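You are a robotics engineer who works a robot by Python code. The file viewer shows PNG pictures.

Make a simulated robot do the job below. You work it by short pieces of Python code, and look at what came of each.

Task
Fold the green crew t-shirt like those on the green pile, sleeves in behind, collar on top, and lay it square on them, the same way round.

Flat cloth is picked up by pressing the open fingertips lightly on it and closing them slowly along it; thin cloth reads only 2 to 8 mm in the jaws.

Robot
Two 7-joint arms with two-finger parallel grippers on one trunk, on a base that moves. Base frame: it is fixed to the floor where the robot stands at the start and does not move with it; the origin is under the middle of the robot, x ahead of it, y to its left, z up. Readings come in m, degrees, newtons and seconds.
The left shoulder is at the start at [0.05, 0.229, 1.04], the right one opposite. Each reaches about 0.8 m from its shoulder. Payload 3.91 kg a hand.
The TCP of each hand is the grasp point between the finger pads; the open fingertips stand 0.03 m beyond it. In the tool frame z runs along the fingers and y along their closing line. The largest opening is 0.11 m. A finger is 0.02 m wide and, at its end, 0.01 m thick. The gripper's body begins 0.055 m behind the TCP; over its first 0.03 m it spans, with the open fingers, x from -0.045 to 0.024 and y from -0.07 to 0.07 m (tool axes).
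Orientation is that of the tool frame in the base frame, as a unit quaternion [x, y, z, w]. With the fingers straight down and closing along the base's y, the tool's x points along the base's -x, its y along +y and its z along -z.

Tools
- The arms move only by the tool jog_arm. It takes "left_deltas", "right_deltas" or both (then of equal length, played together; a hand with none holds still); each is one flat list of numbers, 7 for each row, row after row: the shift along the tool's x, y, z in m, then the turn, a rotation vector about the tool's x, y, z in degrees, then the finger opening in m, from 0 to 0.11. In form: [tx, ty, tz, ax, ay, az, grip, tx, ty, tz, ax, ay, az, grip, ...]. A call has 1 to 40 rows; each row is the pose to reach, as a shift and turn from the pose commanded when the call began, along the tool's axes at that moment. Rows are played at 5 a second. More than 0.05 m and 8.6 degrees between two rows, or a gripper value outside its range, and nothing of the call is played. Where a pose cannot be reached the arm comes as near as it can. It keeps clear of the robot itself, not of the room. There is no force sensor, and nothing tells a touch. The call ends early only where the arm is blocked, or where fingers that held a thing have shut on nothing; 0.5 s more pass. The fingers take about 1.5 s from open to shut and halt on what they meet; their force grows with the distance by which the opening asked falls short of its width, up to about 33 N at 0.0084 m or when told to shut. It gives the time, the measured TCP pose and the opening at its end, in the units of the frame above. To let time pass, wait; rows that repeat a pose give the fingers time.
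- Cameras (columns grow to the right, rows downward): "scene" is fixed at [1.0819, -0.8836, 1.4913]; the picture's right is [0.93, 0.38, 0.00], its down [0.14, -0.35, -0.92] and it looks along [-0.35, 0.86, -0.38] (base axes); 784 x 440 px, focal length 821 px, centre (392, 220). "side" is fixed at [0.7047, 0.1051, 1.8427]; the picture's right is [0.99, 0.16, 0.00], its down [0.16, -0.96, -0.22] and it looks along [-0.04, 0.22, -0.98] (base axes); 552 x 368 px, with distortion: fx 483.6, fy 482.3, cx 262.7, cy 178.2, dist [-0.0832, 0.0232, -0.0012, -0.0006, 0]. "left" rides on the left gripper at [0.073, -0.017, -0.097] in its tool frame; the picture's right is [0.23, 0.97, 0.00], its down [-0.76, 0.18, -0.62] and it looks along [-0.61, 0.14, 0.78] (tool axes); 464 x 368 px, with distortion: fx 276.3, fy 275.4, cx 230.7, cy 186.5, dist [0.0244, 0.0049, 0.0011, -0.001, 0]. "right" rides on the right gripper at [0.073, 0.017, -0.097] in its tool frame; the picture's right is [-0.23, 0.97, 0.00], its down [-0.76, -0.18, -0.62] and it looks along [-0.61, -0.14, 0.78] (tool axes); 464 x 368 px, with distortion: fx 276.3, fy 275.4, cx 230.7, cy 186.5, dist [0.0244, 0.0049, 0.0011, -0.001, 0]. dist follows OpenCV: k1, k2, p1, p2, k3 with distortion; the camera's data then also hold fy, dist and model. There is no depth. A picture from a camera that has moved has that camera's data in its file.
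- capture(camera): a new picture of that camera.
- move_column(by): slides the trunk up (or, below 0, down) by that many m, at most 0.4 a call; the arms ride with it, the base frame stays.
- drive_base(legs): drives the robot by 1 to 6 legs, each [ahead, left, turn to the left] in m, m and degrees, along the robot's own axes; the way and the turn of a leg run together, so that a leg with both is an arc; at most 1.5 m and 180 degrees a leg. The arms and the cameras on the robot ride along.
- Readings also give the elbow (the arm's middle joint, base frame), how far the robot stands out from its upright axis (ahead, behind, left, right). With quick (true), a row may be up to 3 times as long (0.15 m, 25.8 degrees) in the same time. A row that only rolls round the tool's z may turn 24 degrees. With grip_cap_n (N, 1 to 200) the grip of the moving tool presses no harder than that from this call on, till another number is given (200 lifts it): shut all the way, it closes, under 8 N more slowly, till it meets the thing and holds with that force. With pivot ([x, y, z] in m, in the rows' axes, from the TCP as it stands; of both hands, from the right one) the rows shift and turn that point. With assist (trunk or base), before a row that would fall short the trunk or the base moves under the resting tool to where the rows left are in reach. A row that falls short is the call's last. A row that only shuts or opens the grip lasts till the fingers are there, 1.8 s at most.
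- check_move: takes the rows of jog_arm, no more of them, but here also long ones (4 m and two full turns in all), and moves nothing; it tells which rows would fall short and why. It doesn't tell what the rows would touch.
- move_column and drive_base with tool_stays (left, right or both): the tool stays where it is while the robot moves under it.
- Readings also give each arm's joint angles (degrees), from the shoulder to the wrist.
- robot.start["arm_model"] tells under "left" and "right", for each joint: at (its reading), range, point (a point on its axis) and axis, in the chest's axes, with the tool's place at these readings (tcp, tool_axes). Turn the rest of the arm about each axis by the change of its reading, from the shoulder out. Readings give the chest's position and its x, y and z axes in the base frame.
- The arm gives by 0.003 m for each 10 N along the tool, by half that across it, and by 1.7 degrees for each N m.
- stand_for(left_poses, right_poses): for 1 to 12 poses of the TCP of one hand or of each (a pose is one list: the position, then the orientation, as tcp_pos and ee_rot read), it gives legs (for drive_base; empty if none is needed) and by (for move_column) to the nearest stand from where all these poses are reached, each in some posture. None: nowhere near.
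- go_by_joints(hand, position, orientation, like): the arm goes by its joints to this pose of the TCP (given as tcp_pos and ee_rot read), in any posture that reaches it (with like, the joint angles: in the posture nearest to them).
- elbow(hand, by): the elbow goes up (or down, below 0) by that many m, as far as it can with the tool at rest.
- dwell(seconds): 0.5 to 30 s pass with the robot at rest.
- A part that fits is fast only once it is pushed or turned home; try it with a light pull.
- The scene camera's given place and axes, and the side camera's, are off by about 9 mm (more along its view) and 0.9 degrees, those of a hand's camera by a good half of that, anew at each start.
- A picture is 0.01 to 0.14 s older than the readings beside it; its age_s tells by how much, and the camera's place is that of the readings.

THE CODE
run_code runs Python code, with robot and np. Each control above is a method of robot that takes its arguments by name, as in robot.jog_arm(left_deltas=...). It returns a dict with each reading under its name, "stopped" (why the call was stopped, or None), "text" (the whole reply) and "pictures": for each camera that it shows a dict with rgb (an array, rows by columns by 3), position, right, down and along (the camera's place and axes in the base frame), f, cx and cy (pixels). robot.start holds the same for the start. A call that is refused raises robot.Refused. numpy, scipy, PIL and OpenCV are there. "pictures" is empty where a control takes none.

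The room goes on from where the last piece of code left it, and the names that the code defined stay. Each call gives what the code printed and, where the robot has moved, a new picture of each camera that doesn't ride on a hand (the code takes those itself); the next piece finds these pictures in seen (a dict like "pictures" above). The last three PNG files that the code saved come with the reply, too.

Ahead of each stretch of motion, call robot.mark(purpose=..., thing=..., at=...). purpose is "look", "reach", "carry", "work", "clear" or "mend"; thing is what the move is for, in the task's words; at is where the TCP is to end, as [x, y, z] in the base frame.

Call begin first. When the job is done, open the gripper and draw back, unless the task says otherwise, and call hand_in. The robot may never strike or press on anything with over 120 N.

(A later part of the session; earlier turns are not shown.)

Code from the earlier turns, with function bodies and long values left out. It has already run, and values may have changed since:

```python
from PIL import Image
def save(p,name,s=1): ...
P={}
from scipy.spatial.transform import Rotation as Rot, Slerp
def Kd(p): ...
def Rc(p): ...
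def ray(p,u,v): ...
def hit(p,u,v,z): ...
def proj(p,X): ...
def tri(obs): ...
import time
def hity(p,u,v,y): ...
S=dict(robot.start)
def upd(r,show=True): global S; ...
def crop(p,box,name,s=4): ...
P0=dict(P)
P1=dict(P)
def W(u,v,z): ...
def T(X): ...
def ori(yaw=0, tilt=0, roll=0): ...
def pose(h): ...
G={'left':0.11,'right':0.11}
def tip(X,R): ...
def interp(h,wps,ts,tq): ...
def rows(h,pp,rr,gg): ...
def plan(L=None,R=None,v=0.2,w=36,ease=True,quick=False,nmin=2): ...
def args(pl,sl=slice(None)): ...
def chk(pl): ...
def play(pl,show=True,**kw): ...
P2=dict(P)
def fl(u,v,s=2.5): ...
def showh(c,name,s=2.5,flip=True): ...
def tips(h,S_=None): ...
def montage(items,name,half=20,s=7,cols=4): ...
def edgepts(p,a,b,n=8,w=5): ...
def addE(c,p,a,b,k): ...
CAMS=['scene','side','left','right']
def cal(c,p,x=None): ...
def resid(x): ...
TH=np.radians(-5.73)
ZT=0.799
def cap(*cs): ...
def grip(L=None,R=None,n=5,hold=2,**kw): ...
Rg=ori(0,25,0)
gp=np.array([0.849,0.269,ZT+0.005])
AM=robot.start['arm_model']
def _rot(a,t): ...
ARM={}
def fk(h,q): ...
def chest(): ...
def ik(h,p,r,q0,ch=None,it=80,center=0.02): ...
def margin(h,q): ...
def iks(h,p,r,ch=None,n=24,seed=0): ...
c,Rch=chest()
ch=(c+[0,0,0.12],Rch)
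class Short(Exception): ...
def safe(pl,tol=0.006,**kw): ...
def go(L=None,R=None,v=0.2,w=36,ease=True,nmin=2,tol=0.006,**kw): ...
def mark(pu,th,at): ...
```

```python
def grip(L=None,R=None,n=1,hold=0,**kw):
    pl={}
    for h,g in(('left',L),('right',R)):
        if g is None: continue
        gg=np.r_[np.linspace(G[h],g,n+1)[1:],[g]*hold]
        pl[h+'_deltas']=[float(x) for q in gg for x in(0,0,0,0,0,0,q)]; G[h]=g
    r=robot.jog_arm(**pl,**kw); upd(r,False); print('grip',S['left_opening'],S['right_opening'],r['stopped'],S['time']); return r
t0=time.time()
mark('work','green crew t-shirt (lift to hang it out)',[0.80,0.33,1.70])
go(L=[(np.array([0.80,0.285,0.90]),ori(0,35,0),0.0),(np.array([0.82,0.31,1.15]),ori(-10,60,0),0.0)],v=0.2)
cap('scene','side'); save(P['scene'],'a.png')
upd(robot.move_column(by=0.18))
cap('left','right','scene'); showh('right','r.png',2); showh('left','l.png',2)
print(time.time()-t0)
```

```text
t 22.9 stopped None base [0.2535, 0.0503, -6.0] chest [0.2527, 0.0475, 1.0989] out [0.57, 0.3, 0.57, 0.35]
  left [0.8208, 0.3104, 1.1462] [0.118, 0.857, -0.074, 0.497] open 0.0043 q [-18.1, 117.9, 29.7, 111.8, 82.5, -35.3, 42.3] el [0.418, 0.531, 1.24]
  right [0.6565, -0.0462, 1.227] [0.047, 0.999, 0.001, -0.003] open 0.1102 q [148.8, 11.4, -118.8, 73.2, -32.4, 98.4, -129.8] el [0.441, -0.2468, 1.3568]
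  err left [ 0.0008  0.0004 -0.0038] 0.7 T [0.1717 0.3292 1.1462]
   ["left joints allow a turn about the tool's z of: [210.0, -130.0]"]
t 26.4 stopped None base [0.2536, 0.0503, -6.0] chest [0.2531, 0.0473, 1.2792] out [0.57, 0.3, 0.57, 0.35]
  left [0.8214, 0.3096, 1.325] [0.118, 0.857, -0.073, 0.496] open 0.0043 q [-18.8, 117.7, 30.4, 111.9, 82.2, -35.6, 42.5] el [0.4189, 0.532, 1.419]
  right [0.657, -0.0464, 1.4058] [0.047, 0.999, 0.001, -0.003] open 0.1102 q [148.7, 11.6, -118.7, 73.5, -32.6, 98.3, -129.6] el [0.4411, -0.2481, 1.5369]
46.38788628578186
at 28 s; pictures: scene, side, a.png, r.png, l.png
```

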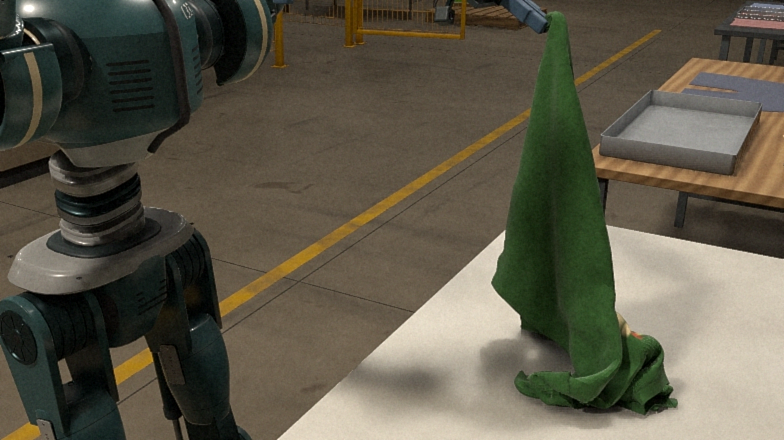

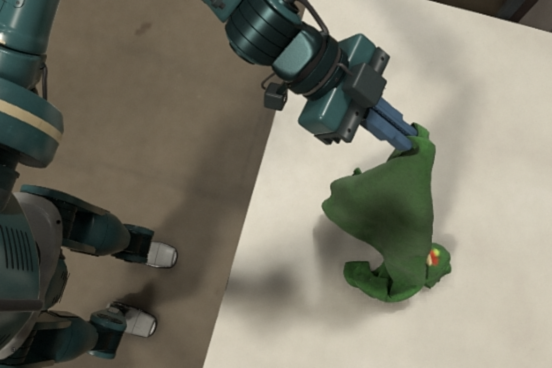

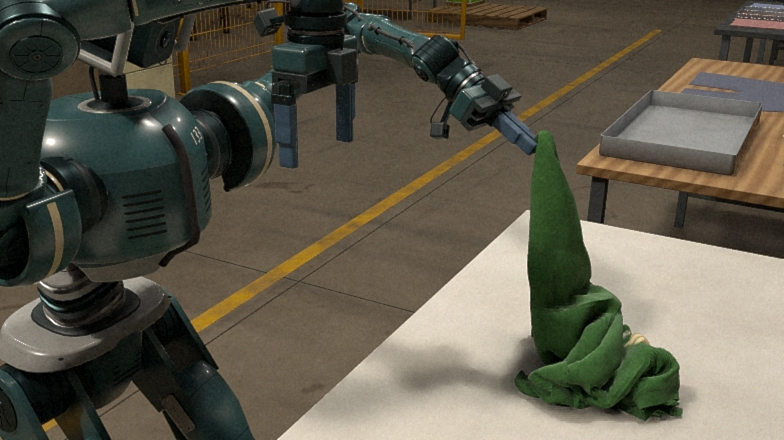

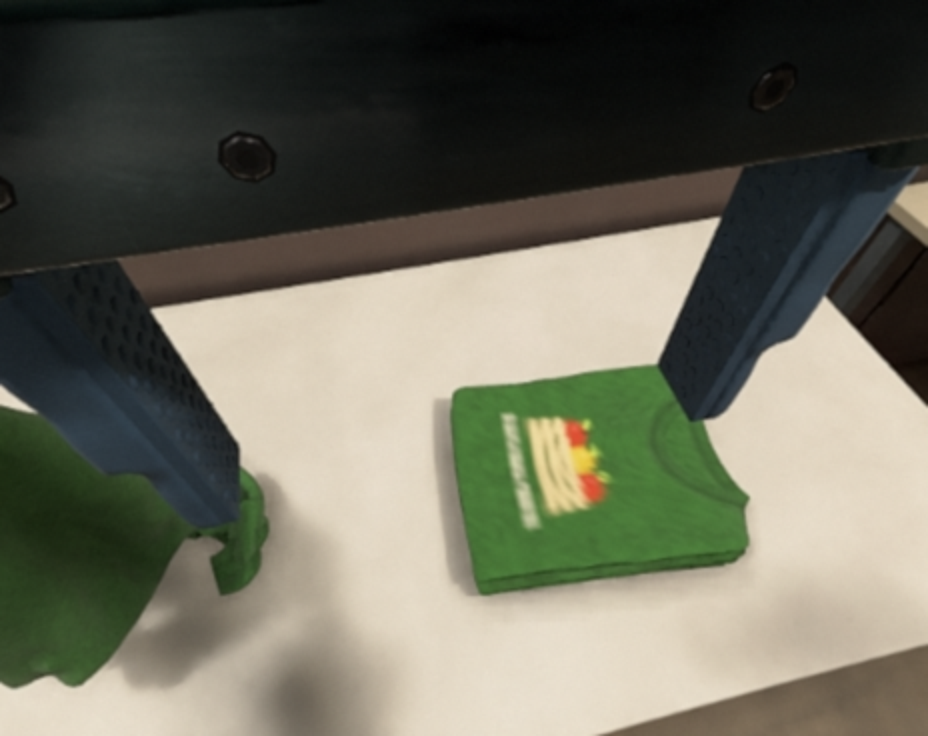

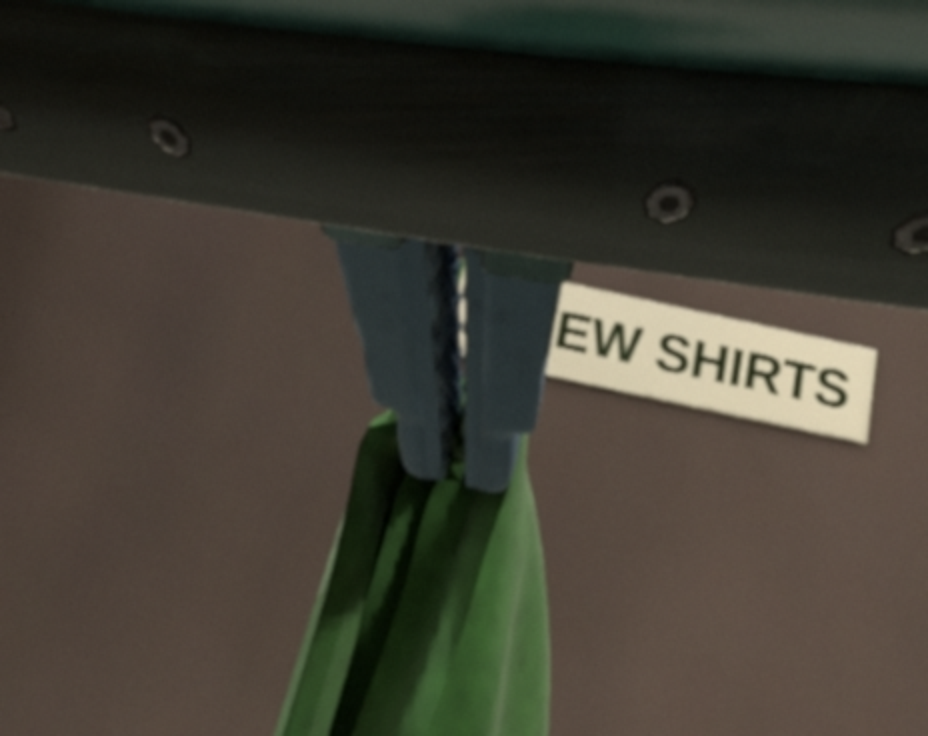

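```python
cap('scene','side','right','left'); P3=dict(P); S3=dict(S)
def crop(p,box,name,s=4,gam=0.75):
    x0,y0,x1,y1=box
    a=(255*(p['rgb'][y0:y1,x0:x1]/255.)**gam).astype('uint8')
    Image.fromarray(a).resize((int((x1-x0)*s),int((y1-y0)*s)),Image.BICUBIC).save(name)
def avg(c,n=6):
    ps=[robot.capture(camera=c)['pictures'][c] for _ in range(n)]
    p=cal(c,ps[-1]); p['raw']=ps[-1]; p['rgb']=np.mean([q['rgb'] for q in ps],0).round().astype('uint8'); P[c]=p; return p
for c in('scene','side'): avg(c)
crop(P['scene'],(470,180,700,430),'a.png',4.5); crop(P['side'],(300,110,470,320),'b.png',5); crop(P['scene'],(470,0,650,220),'c.png',4.5)
```

```text
at 28 s; pictures: a.png, b.png, c.png
```

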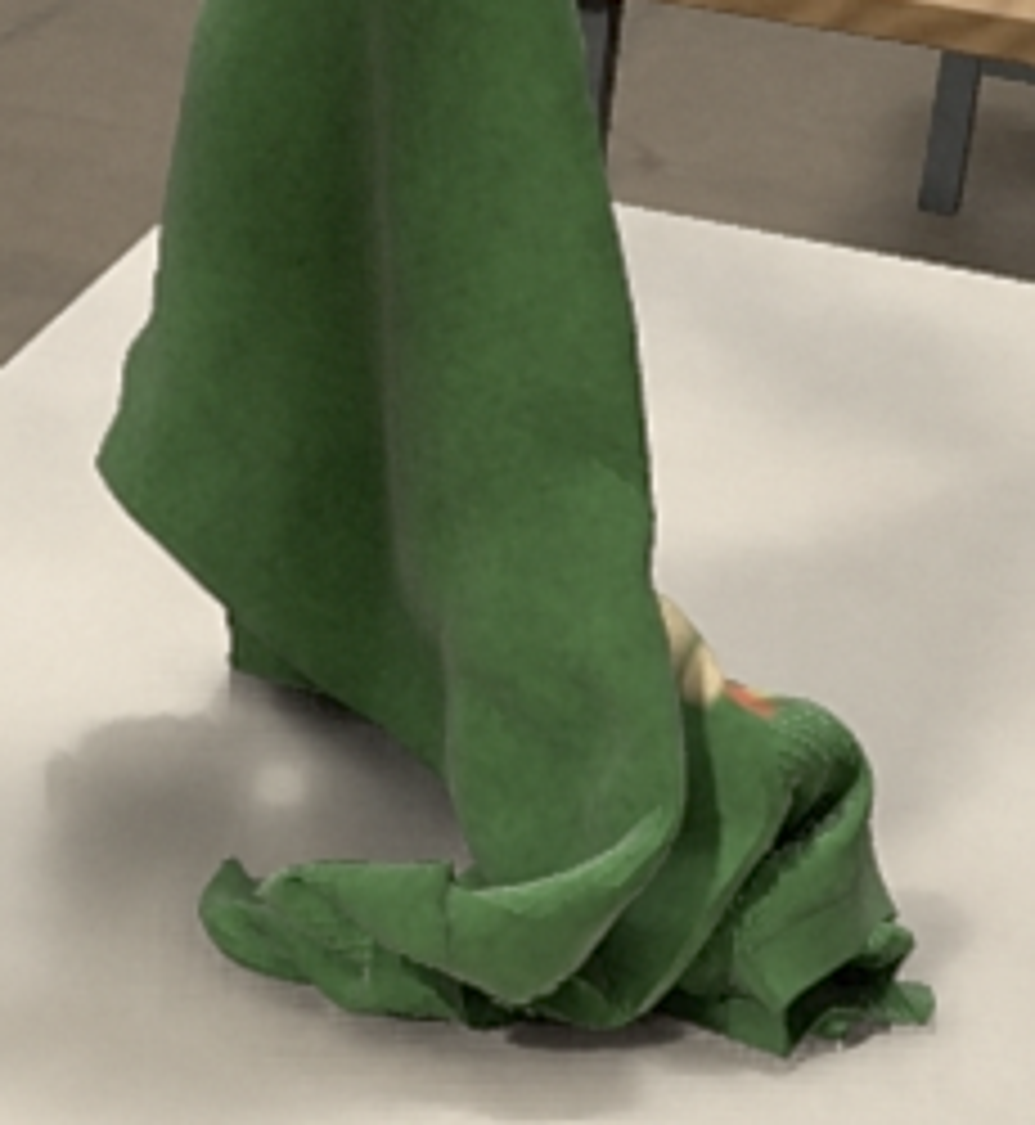

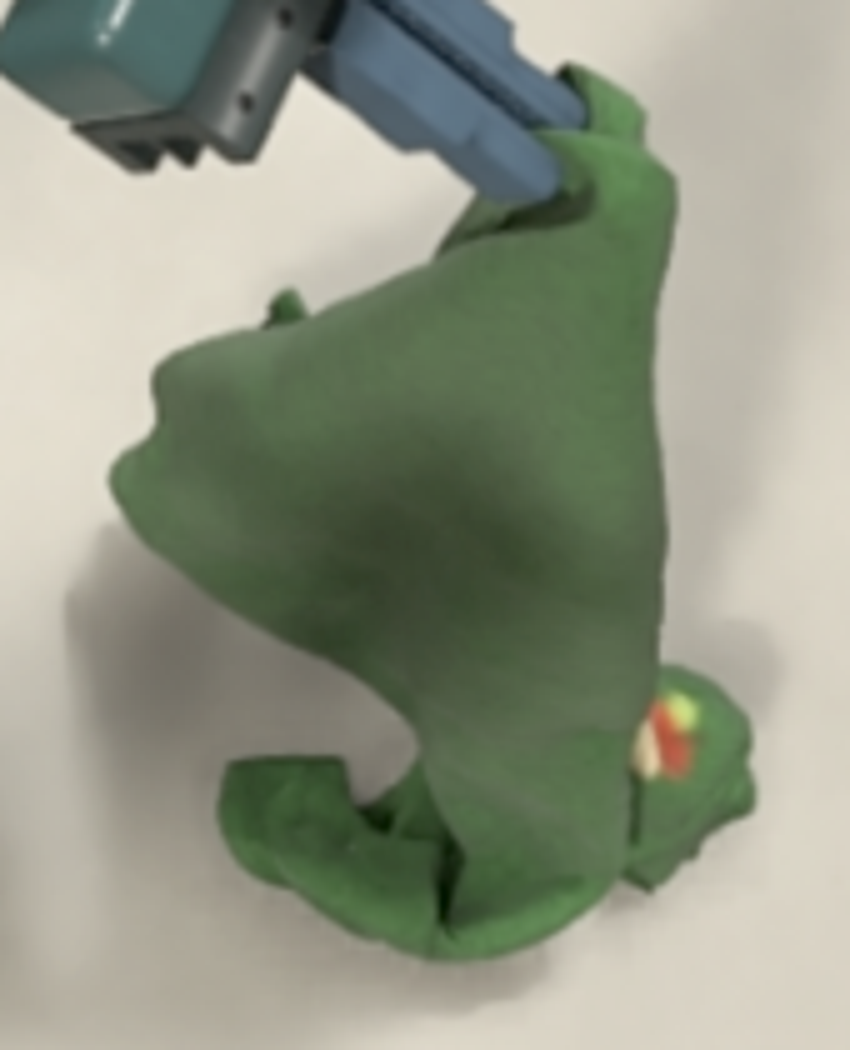

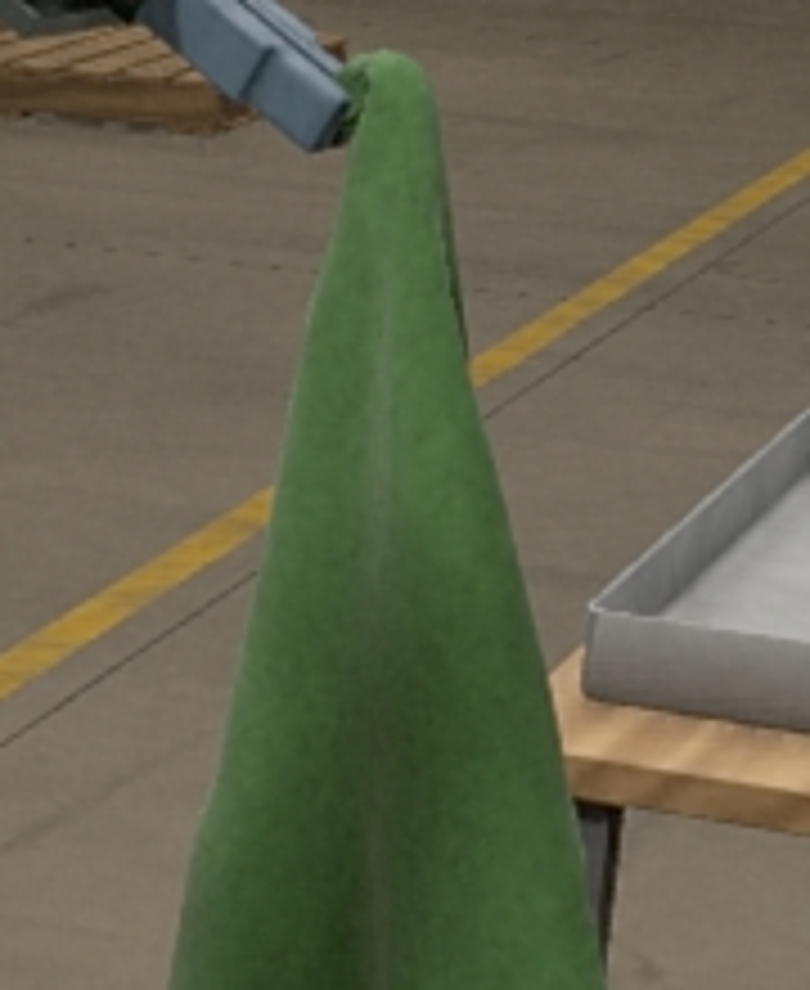

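```python
def cp(p,box,s,u,v): return (p,box[0]+u/s-.5,box[1]+v/s-.5)
X,e=tri([cp(P['scene'],(470,180),4.5,232,668),cp(P['side'],(300,110),5,290,292)]); print(X,e,np.linalg.norm(X-np.mean(tips('left'),0)))
X,e=tri([cp(P['scene'],(470,180),4.5,97,465),cp(P['side'],(300,110),5,112,480)]); print(X,e,np.linalg.norm(X-np.mean(tips('left'),0)))
tg=np.array([0.82,0.33,1.69]); Rh=ori(-20,80,0)
q,e,a,el=ik('left',tg,Rh,[133,43,-60,49,100,-67,-11]); print(q,e,a,el)
q0=np.array(S['left_joint angles']); c,Rch=chest()
for t in np.linspace(0,1,9):
    x,R,pts,_=fk('left',q0+(q-q0)*t); print(t,c+Rch.apply(x),Rch.apply(R[:,2]),c+Rch.apply(pts[3]))
```

```text
[0.8517 0.4061 0.7774] [array([14.8, -2.6]), array([-11.3,   2.5])] 0.5427450374377516
[0.7948 0.2901 0.9021] [array([ 0.4, -0. ]), array([-0.3,  0.1])] 0.4114182585394411
[128.939   38.4225 -50.9294  50.8677  79.3143 -78.0297  -2.9448] 1.1102230246251565e-16 1.3162028128481372e-14 [0.5325 0.4302 1.4476]
0.0 [0.8214 0.3094 1.3245] [ 0.8323 -0.2436 -0.4979] [0.4195 0.5316 1.4184]
0.125 [0.8198 0.4327 1.3899] [ 0.9273 -0.0813 -0.3655] [0.3758 0.5595 1.3803]
0.25 [0.8059 0.5268 1.4132] [ 0.9569  0.0073 -0.2902] [0.3623 0.5745 1.3289]
0.375 [0.807  0.5769 1.4109] [ 0.9666  0.0048 -0.2564] [0.3807 0.5758 1.2822]
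0.5 [0.8306 0.5792 1.412 ] [ 0.9693 -0.0771 -0.2335] [0.4238 0.5641 1.2565]
0.625 [0.8636 0.5406 1.4402] [ 0.957  -0.2035 -0.2067] [0.4772 0.541  1.2625]
0.75 [0.8837 0.4753 1.503 ] [ 0.9262 -0.3293 -0.1834] [0.5231 0.5093 1.3023]
0.875 [0.8719 0.4002 1.5918] [ 0.8937 -0.4132 -0.175 ] [0.5452 0.4715 1.3687]
1.0 [0.82 0.33 1.69] [ 0.8872 -0.4275 -0.1736] [0.5325 0.4302 1.4476]
at 28 s; pictures: none, as the robot has not moved
```

```python
def gj(h,p,r,like):
    res=robot.go_by_joints(hand=h,position=[float(x) for x in p],orientation=[float(x) for x in r.as_quat()],like=[float(x) for x in like]); upd(res); return res
mark('work','green crew t-shirt (lift to hang it out)',tg)
gj('left',tg,Rh,q)
cap('left','right'); showh('right','r.png',2); showh('left','l.png',2)
avg('scene'); crop(P['scene'],(440,0,700,400),'a.png',2.8)
```

```text
Traceback (most recent call last):
  File "code17", line 5, in <module>
    gj('left',tg,Rh,q)
    ~~^^^^^^^^^^^^^^^^
  File "code17", line 3, in gj
    res=robot.go_by_joints(hand=h,position=[float(x) for x in p],orientation=[float(x) for x in r.as_quat()],like=[float(x) for x in like]); upd(res); return res
Refused: it found no way there; nothing moved
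at 28 s; pictures: scene, side
```

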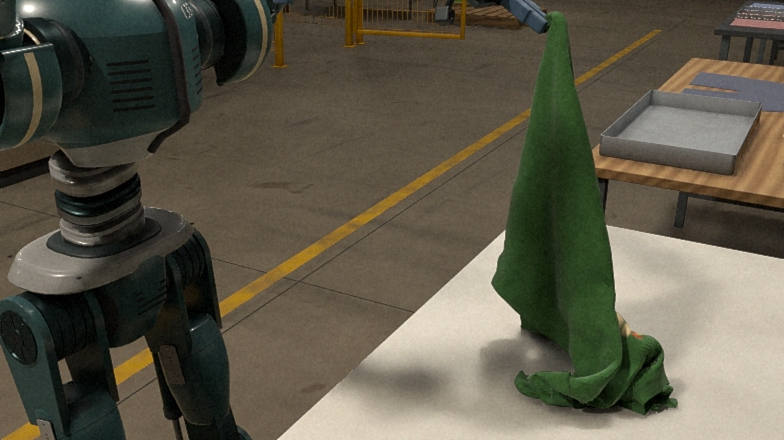

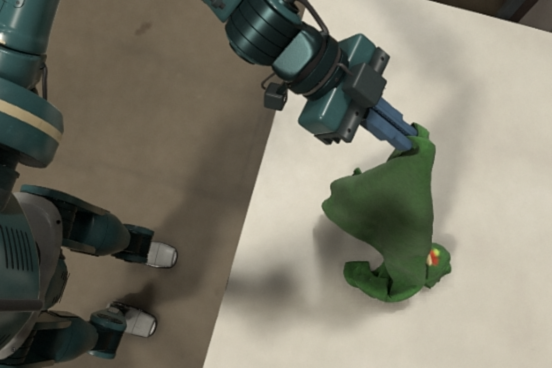

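```python
def jdev(h,q0,q1):
    xs=np.array([fk(h,q0+(q1-q0)*t)[0] for t in np.linspace(0,1,21)]); a,b=xs[0],xs[-1]; d=(b-a); t=np.clip((xs-a)@d/(d@d),0,1)
    return np.linalg.norm(xs-a-t[:,None]*d,axis=1).max(), xs[:,2].min()-min(a[2],b[2])
for y in(0.40,0.46,0.52):
  for x in (0.76,0.82):
    for yaw in(-20,0):
        tg=np.array([x,y,1.68]); Rh=ori(yaw,80,0)
        q,e,a,el=ik('left',tg,Rh,[125,62,-70,60,90,-60,0]); print(x,y,yaw,q.round(0),round(e,4),np.round(jdev('left',q0,q),3))
```

```text
0.76 0.4 -20 [131.  50. -50.  59.  85. -84.  -4.] 0.0 [0.23 0.  ]
0.76 0.4 0 [133.  50. -56.  71.  67. -85.  14.] 0.0 [0.218 0.   ]
0.82 0.4 -20 [130.  42. -49.  43.  82. -80. -13.] 0.0 [0.272 0.   ]
0.82 0.4 0 [130.  44. -56.  58.  64. -79.   8.] 0.0 [0.249 0.   ]
0.76 0.46 -20 [134.  50. -49.  46.  85. -87. -15.] 0.0 [0.239 0.   ]
0.76 0.46 0 [133.  53. -53.  63.  68. -85.   4.] 0.0 [0.215 0.   ]
0.82 0.46 -20 [137.  38. -47.  22.  79. -83. -29.] 0.0 [0.302 0.   ]
0.82 0.46 0 [131.  45. -53.  49.  65. -78.  -2.] 0.0 [0.251 0.   ]
0.76 0.52 -20 [143.  44. -47.  21.  78. -90. -32.] 0.0 [0.275 0.   ]
0.76 0.52 0 [135.  52. -50.  51.  67. -85.  -7.] 0.0 [0.215 0.   ]
0.82 0.52 -20 [146.  36. -50.   3.  78. -84. -43.] 0.0244 [0.322 0.   ]
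0.82 0.52 0 [135.  43. -50.  33.  64. -77. -16.] 0.0 [0.262 0.   ]
at 28 s; pictures: none, as the robot has not moved
```

```python
best=[]
for y in(0.38,0.44):
  for x in (0.70,0.73):
    for yaw in(-10,0,10):
      for z in (1.62,1.68):
        tg=np.array([x,y,z]); Rh=ori(yaw,80,0)
        q,e,a,el=ik('left',tg,Rh,[125,72,-70,70,90,-60,0],center=0.003); d=jdev('left',q0,q)[0]; best.append((d,x,y,z,yaw,q.round(0)))
for b in sorted(best,key=lambda b:b[0])[:14]: print(b)
```

```text
(np.float64(0.14756963675678497), 0.7, 0.44, 1.62, 0, array([134.,  69., -62.,  90.,  78., -85.,  19.]))
(np.float64(0.1485466610209592), 0.7, 0.44, 1.62, -10, array([132.,  70., -59.,  85.,  88., -82.,  10.]))
(np.float64(0.15069403866951703), 0.7, 0.44, 1.62, 10, array([136.,  67., -64.,  94.,  68., -89.,  26.]))
(np.float64(0.15762626039428793), 0.73, 0.44, 1.62, 0, array([133.,  67., -63.,  86.,  77., -81.,  17.]))
(np.float64(0.15871366416508054), 0.7, 0.38, 1.62, -10, array([133.,  67., -61.,  93.,  85., -81.,  20.]))
(np.float64(0.15915451037339687), 0.73, 0.44, 1.62, -10, array([131.,  68., -61.,  81.,  87., -79.,   8.]))
(np.float64(0.160253566783888), 0.7, 0.38, 1.62, 0, array([135.,  65., -63.,  96.,  75., -86.,  28.]))
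(np.float64(0.1604953114435531), 0.73, 0.44, 1.62, 10, array([134.,  65., -66.,  90.,  66., -85.,  26.]))
(np.float64(0.16474476666373083), 0.7, 0.38, 1.62, 10, array([137.,  62., -67.,  98.,  66., -92.,  36.]))
(np.float64(0.16855490320304828), 0.73, 0.38, 1.62, -10, array([131.,  65., -63.,  89.,  84., -78.,  18.]))
(np.float64(0.16967726732540592), 0.73, 0.38, 1.62, 0, array([133.,  63., -65.,  92.,  73., -82.,  27.]))
(np.float64(0.17400475465763846), 0.73, 0.38, 1.62, 10, array([135.,  60., -68.,  95.,  64., -88.,  35.]))
(np.float64(0.1901739301505572), 0.7, 0.44, 1.68, 0, array([141.,  58., -62.,  75.,  75., -89.,  13.]))
(np.float64(0.19107791826851353), 0.7, 0.44, 1.68, 10, array([142.,  57., -64.,  79.,  66., -92.,  20.]))
at 28 s; pictures: none, as the robot has not moved
```

```python
tg=np.array([0.73,0.39,1.63]); Rh=ori(-5,80,0)
q,e,a,el=ik('left',tg,Rh,[125,72,-70,70,90,-60,0],center=0.003)
mark('work','green crew t-shirt (lift to hang it out)',tg)
gj('left',tg,Rh,q)
cap('left','right'); showh('right','r.png',2); showh('left','l.png',2)
avg('scene'); crop(P['scene'],(380,0,680,400),'a.png',2.8)
```

```text
Traceback (most recent call last):
  File "code20", line 5, in <module>
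    gj('left',tg,Rh,q)
    ~~^^^^^^^^^^^^^^^^
  File "code17", line 3, in gj
    res=robot.go_by_joints(hand=h,position=[float(x) for x in p],orientation=[float(x) for x in r.as_quat()],like=[float(x) for x in like]); upd(res); return res
Refused: it found no way there; nothing moved
at 28 s; pictures: scene, side
```

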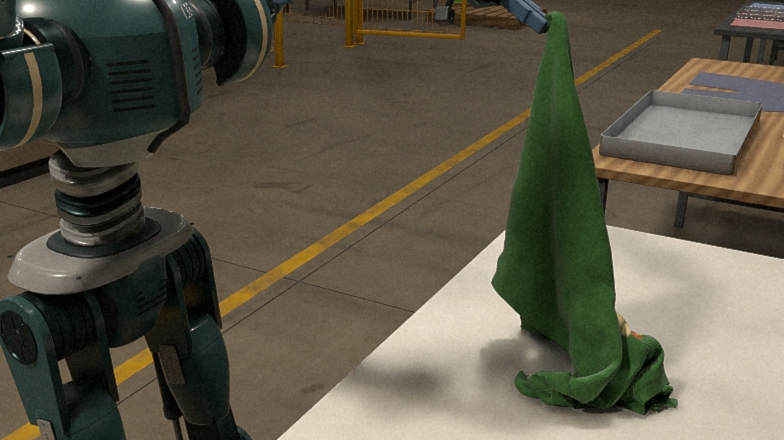

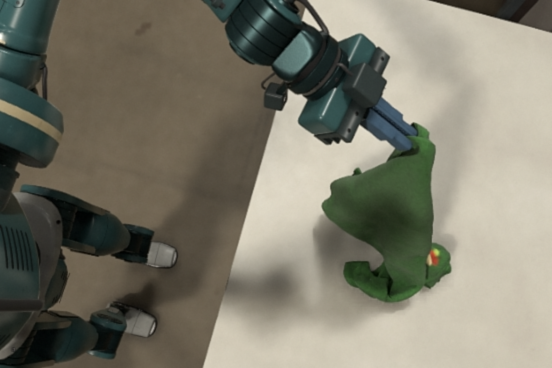

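```python
tg=np.array([0.77,0.33,1.68]); Rh=ori(-10,85,0)
mark('work','green crew t-shirt (lift to hang it out)',tg)
go(L=[(tg,Rh,0.0)],v=0.2,tol=0.012)
cap('left','right'); showh('right','r.png',2); showh('left','l.png',2)
avg('scene'); crop(P['scene'],(380,0,680,400),'a.png',2.8)
```

```text
t 30.4 stopped None base [0.2535, 0.0503, -6.0] chest [0.2528, 0.0472, 1.2792] out [0.52, 0.3, 0.52, 0.35]
  left [0.7693, 0.3298, 1.682] [0.101, 0.731, -0.093, 0.668] open 0.0043 q [-7.7, 132.4, 51.6, 75.5, 112.2, -47.2, 15.9] el [0.39, 0.483, 1.4959]
  right [0.6567, -0.0466, 1.4065] [0.047, 0.999, 0.001, -0.003] open 0.1102 q [148.7, 11.5, -118.7, 73.4, -32.6, 98.3, -129.7] el [0.4412, -0.2471, 1.537]
  err left [-0.0007 -0.0002  0.002 ] 0.2 T [0.1185 0.3433 1.682 ]
   ["left joints allow a turn about the tool's z of: [190.0, -170.0]"]
at 35 s; pictures: scene, side, r.png, l.png, a.png
```

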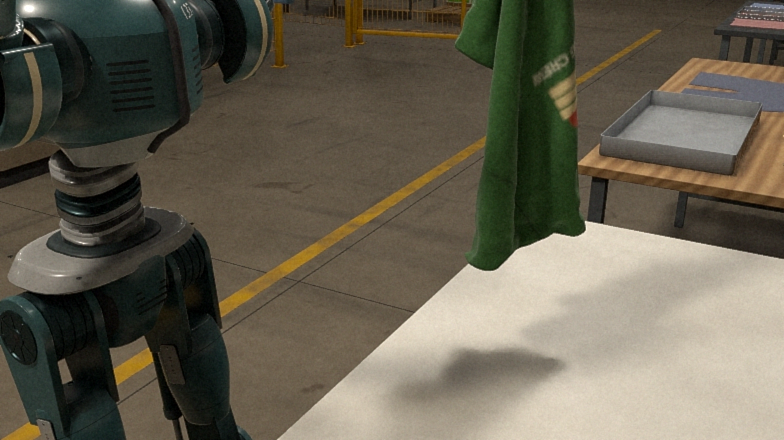

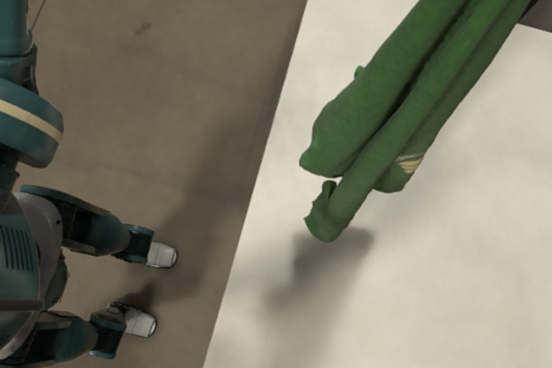

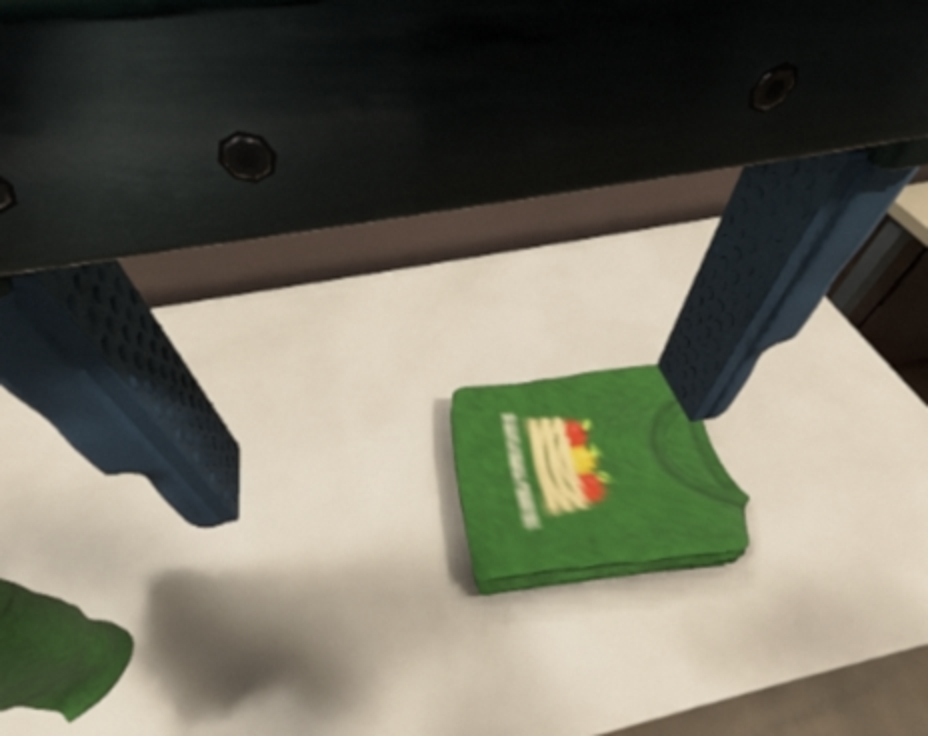

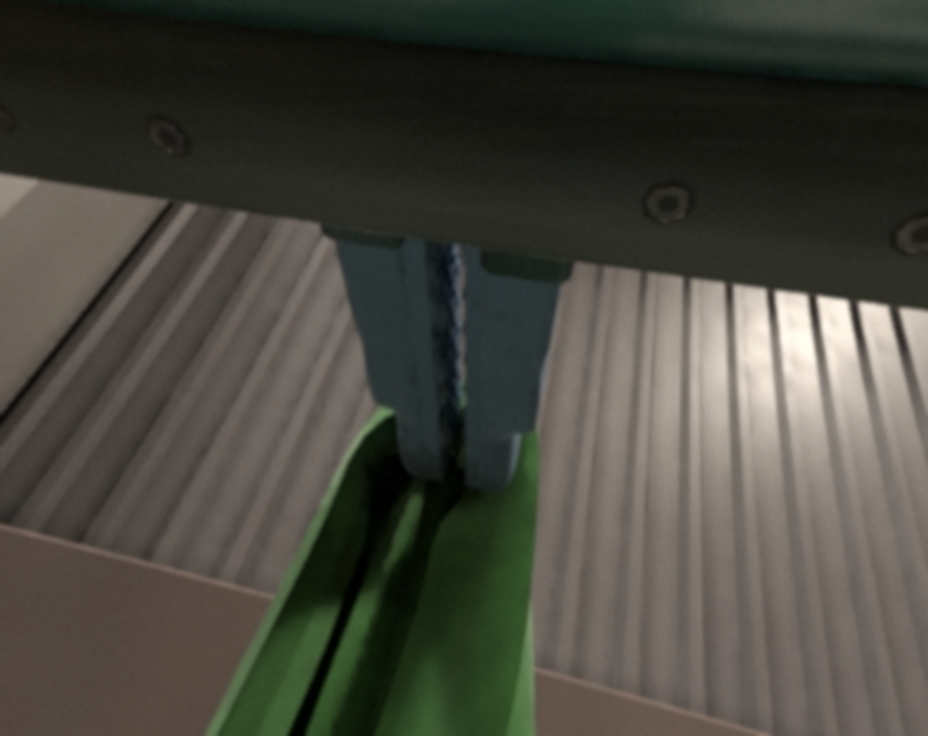

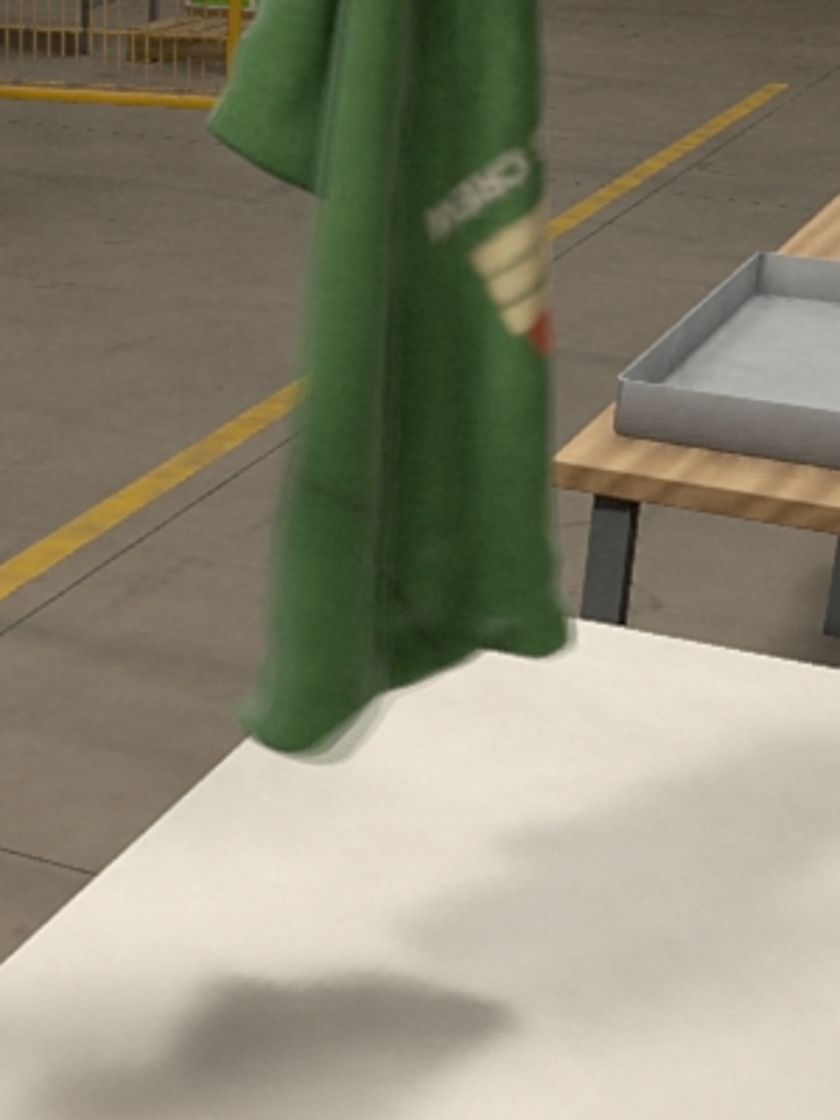

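```python
upd(robot.capture(camera='scene'),False); print(S['time'])
cap('scene','side'); P4=dict(P)
crop(P['scene'],(430,0,610,120),'a.png',6); crop(P['side'],(280,0,552,260),'b.png',4)
X,e=tri([(P['scene'],454.5,45),(P['side'],300,163)]); print(X,e,np.linalg.norm(X-np.mean(tips('left'),0)))
X,e=tri([(P['scene'],466,256),(P['side'],305,218)]); print(X,e,np.linalg.norm(X-np.mean(tips('left'),0)))
upd(robot.capture(camera='scene'),False); print(S['time'])
```

```text
30.4
[0.7234 0.2623 1.2827] [array([ 0.7, -0.1]), array([-0.9,  0.2])] 0.4079386893358176
[0.7615 0.2498 0.9601] [array([ 0.2, -0. ]), array([-0.2,  0. ])] 0.7236899748394611
30.4
at 37 s; pictures: a.png, b.png
```

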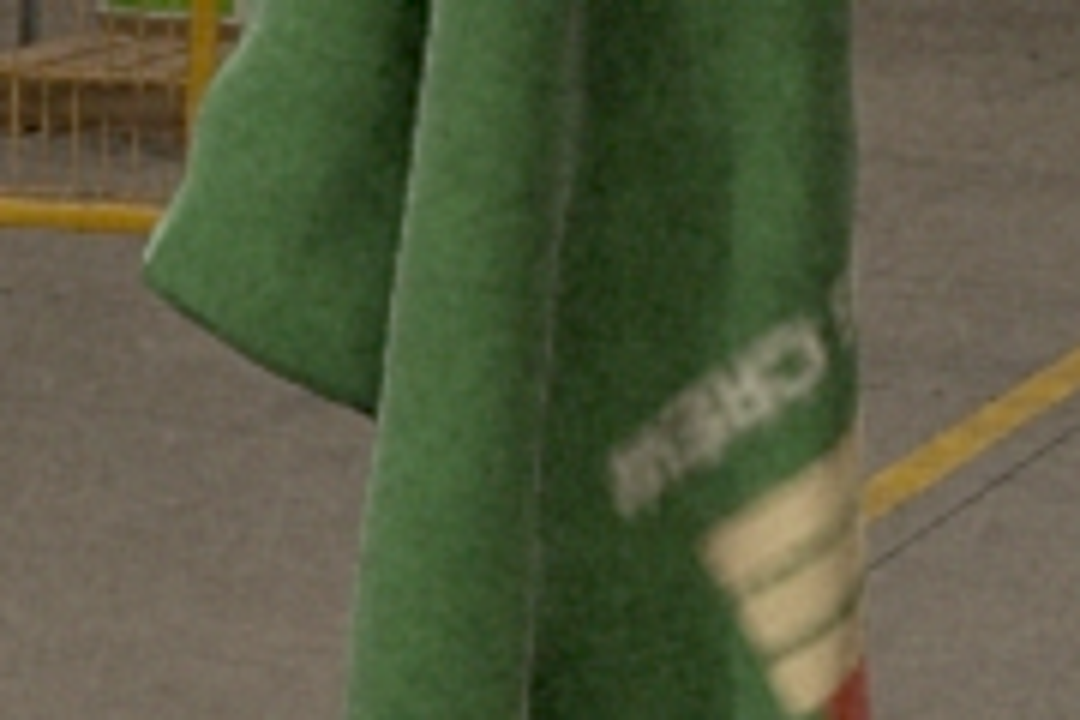

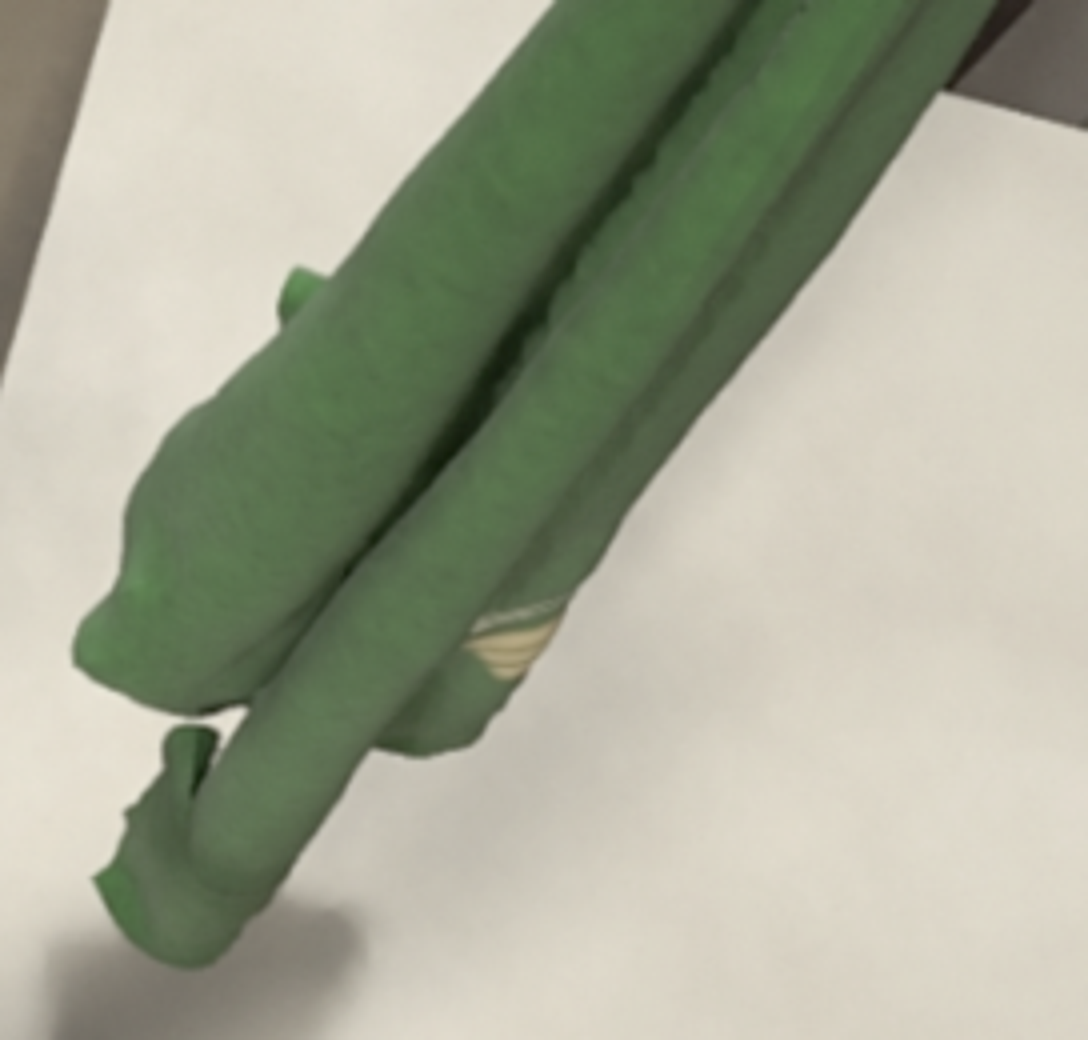

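```python
LB=np.array([0.7234,0.2623,1.2827])
def sim(h,pl,ch=None,q0=None,show=True):
    q=np.array(S[h+'_joint angles'] if q0 is None else q0,float); pp,rr,gg=pl[h]; out=[]
    for i in range(len(pp)):
        q,e,a,el=ik(h,pp[i],rr[i],q,ch,it=22,center=0.02); out.append((q,e,a,el))
        if show and (i%4==0 or i==len(pp)-1): print(i,q.round(0),round(e,4),round(a,1),el.round(2))
    return out
for yaw,tilt in((30,75),(40,75),(35,60)):
    Rg=ori(yaw,tilt,0); pre=LB-Rg.apply([0,0,0.11])
    pl=plan(R=[(pre,Rg,0.08)]); print(yaw,tilt,pre); chk(pl); sim('right',pl)
```

```text
30 75 [0.6265 0.2186 1.3112]
check 12 rows: every row is in reach
0 [ 142.   15. -105.   77.  -44.   99. -122.] 0.0 0.0 [ 0.46 -0.26  1.52]
4 [ 134.   12.  -89.   98.  -75.   81. -102.] 0.0 0.0 [ 0.49 -0.25  1.49]
8 [ 132.   -1.  -91.  110. -113.   73.  -79.] 0.0 0.0 [ 0.51 -0.18  1.49]
11 [ 132.  -11.  -97.  110. -133.   75.  -67.] 0.0 0.0 [ 0.51 -0.13  1.48]
40 75 [0.6356 0.2025 1.3112]
check 12 rows: every row is in reach
0 [ 142.   15. -105.   77.  -44.   99. -122.] 0.0 0.0 [ 0.46 -0.27  1.51]
4 [ 132.   15.  -87.  100.  -75.   79. -106.] 0.0 0.0 [ 0.5  -0.27  1.48]
8 [ 127.    6.  -90.  114. -117.   66.  -86.] 0.0 0.0 [ 0.52 -0.22  1.47]
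11 [ 124.   -2.  -96.  115. -142.   67.  -75.] 0.0 0.0 [ 0.54 -0.18  1.45]
35 60 [0.6403 0.2157 1.3377]
check 10 rows: every row is in reach
0 [ 142.   14. -105.   76.  -44.   99. -122.] 0.0 0.0 [ 0.47 -0.26  1.52]
4 [ 133.    9.  -87.   94.  -75.   80. -108.] 0.0 0.0 [ 0.5  -0.24  1.49]
8 [ 130.   -4.  -89.  101. -109.   66.  -93.] 0.0 0.0 [ 0.52 -0.17  1.48]
9 [ 130.   -5.  -90.  101. -113.   66.  -92.] 0.0 0.0 [ 0.52 -0.16  1.48]
at 37 s; pictures: scene, side
```

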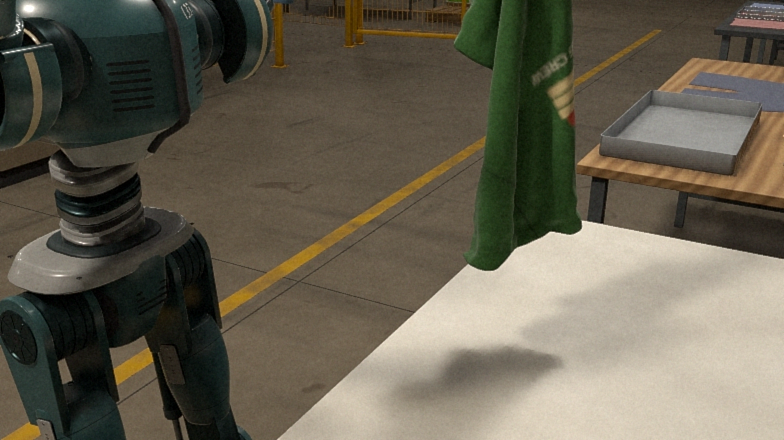

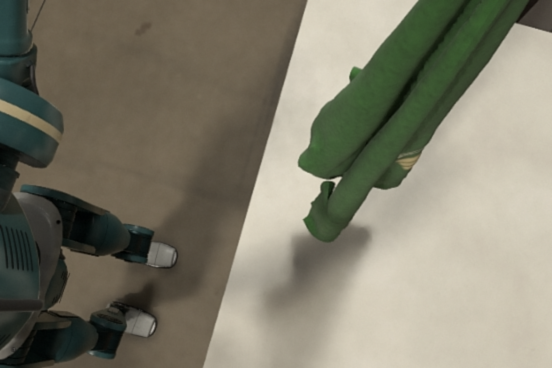

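```python
Rg=ori(35,63,0); pre=LB-Rg.apply([0,0,0.11])
mark('reach','green crew t-shirt (second hem corner)',LB)
go(R=[(pre,Rg,0.08)])
cap('right','scene','side'); P5=dict(P); showh('right','r.png',2.5)
print((np.array([464,368])-proj(P['right'],LB)[0]-.5)*2.5)
```

```text
t 39.2 stopped None base [0.2535, 0.0503, -6.0] chest [0.2529, 0.0473, 1.279] out [0.52, 0.3, 0.52, 0.3]
  left [0.7696, 0.3298, 1.6813] [0.101, 0.731, -0.093, 0.668] open 0.0043 q [-7.7, 132.3, 51.5, 75.6, 112.1, -47.1, 16.0] el [0.39, 0.483, 1.4959]
  right [0.6375, 0.2146, 1.3325] [-0.216, 0.826, 0.131, 0.504] open 0.0796 q [151.2, -8.5, -106.1, 104.2, -106.8, 45.4, -77.1] el [0.436, -0.1369, 1.543]
  err right [-0.0004  0.0002 -0.0001] 0.3 T [-0.0011  0.2156  1.3325]
   ["right joints allow a turn about the tool's z of: [300.0, -40.0]"]
[584.3878 690.8943]
at 40 s; pictures: scene, side, r.png
```

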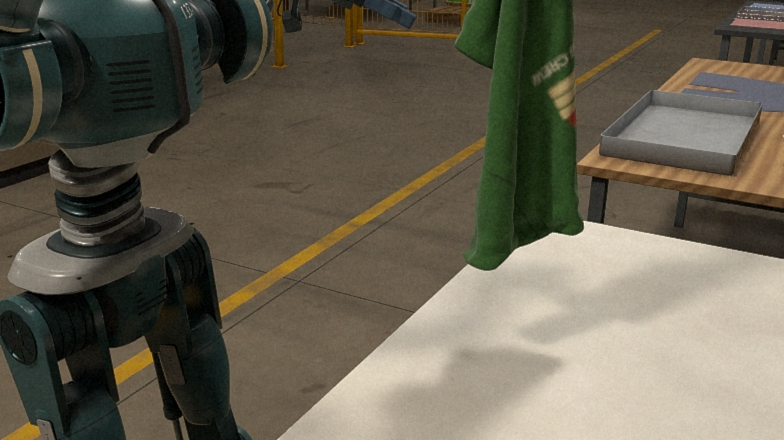

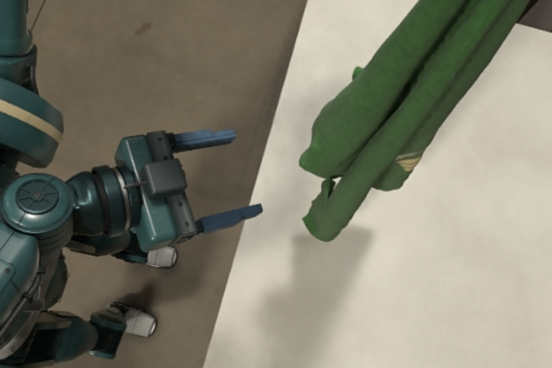

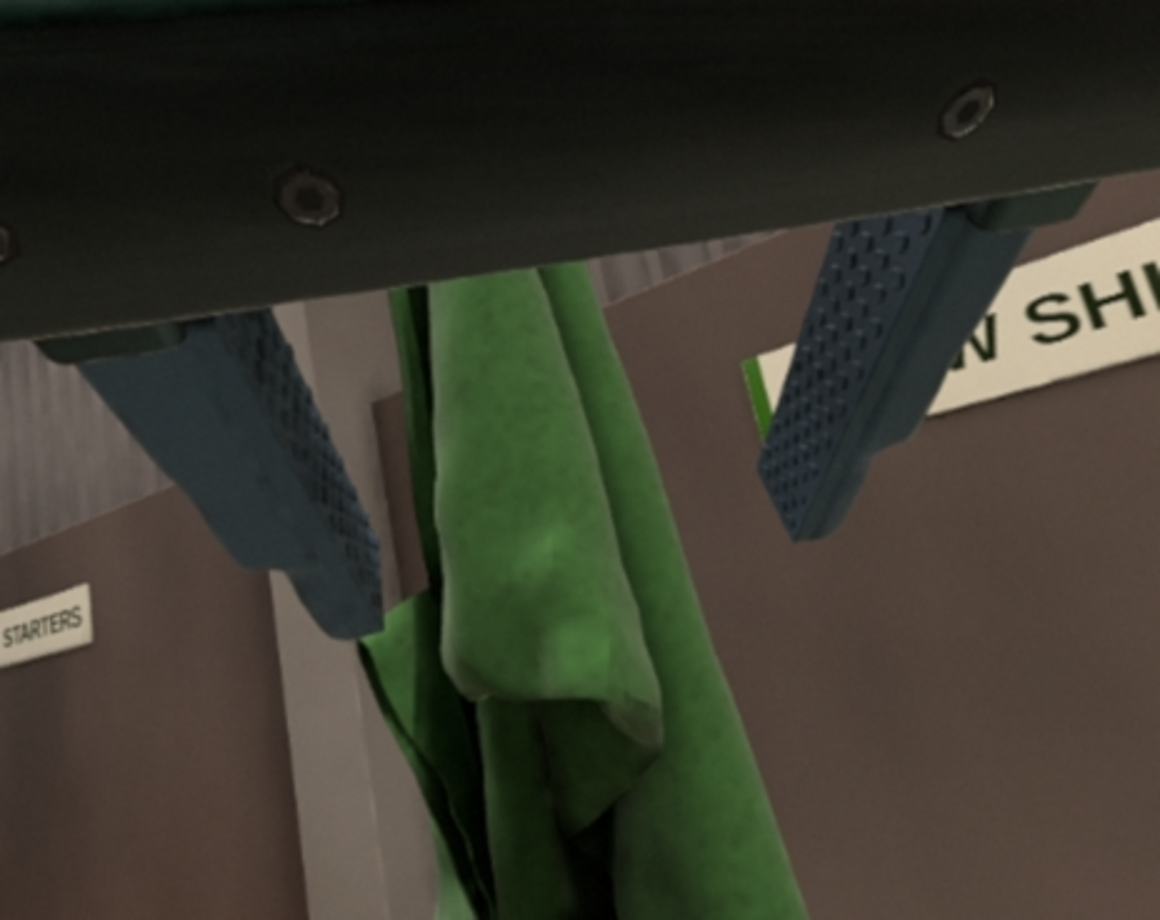

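```python
avg('right',4)
def croph(p,box,name,s=6,gam=0.6):
    # box in the flipped 2.5x picture
    x0,y0,x1,y1=[int(b/2.5) for b in box]
    a=(255*(p['rgb'][::-1,::-1][y0:y1,x0:x1]/255.)**gam).astype('uint8')
    Image.fromarray(a).resize((int((x1-x0)*s),int((y1-y0)*s)),Image.BICUBIC).save(name)
croph(P['right'],(325,260,725,920),'r.png',5)
X,e=tri([(P5['right'],*fl(360,640)),(P5['side'],358,66)]); print('left tip',X,e,np.linalg.norm(X-np.mean(tips('left'),0)))
for uv in[(480,697),(540,697),(600,697),(660,745),(445,650),(435,500),(430,300)]:
    r=ray(P5['right'],*fl(*uv)); o=P5['right']['position']
    print(uv,[(d,proj(P5['side'],o+r*d)[0].round(0)) for d in(0.18,0.2,0.22,0.24,0.26,0.28,0.30)])
print(np.linalg.norm(LB-P5['right']['position']))
crop(P5['side'],(280,40,400,200),'b.png',6)
```

```text
left tip [0.7766 0.3892 1.3112] [array([0.9, 0.1]), array([0.4, 0.7])] 0.3741691809926161
(480, 697) [(0.18, array([264., 150.])), (0.2, array([279., 144.])), (0.22, array([294., 139.])), (0.24, array([308., 133.])), (0.26, array([322., 128.])), (0.28, array([336., 123.])), (0.3, array([350., 118.]))]
(540, 697) [(0.18, array([268., 161.])), (0.2, array([283., 157.])), (0.22, array([298., 152.])), (0.24, array([313., 148.])), (0.26, array([328., 144.])), (0.28, array([342., 140.])), (0.3, array([356., 136.]))]
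(600, 697) [(0.18, array([271., 173.])), (0.2, array([287., 170.])), (0.22, array([302., 166.])), (0.24, array([317., 163.])), (0.26, array([332., 160.])), (0.28, array([347., 157.])), (0.3, array([361., 154.]))]
(660, 745) [(0.18, array([271., 185.])), (0.2, array([286., 183.])), (0.22, array([301., 181.])), (0.24, array([316., 179.])), (0.26, array([330., 177.])), (0.28, array([345., 175.])), (0.3, array([359., 173.]))]
(445, 650) [(0.18, array([263., 142.])), (0.2, array([278., 135.])), (0.22, array([293., 129.])), (0.24, array([307., 123.])), (0.26, array([322., 116.])), (0.28, array([336., 110.])), (0.3, array([350., 104.]))]
(435, 500) [(0.18, array([262., 136.])), (0.2, array([278., 128.])), (0.22, array([295., 120.])), (0.24, array([311., 112.])), (0.26, array([327., 104.])), (0.28, array([343.,  97.])), (0.3, array([360.,  89.]))]
(430, 300) [(0.18, array([252., 133.])), (0.2, array([268., 124.])), (0.22, array([285., 114.])), (0.24, array([303., 105.])), (0.26, array([321.,  95.])), (0.28, array([339.,  85.])), (0.3, array([358.,  75.]))]
0.21698922252831557
at 40 s; pictures: r.png, b.png
```

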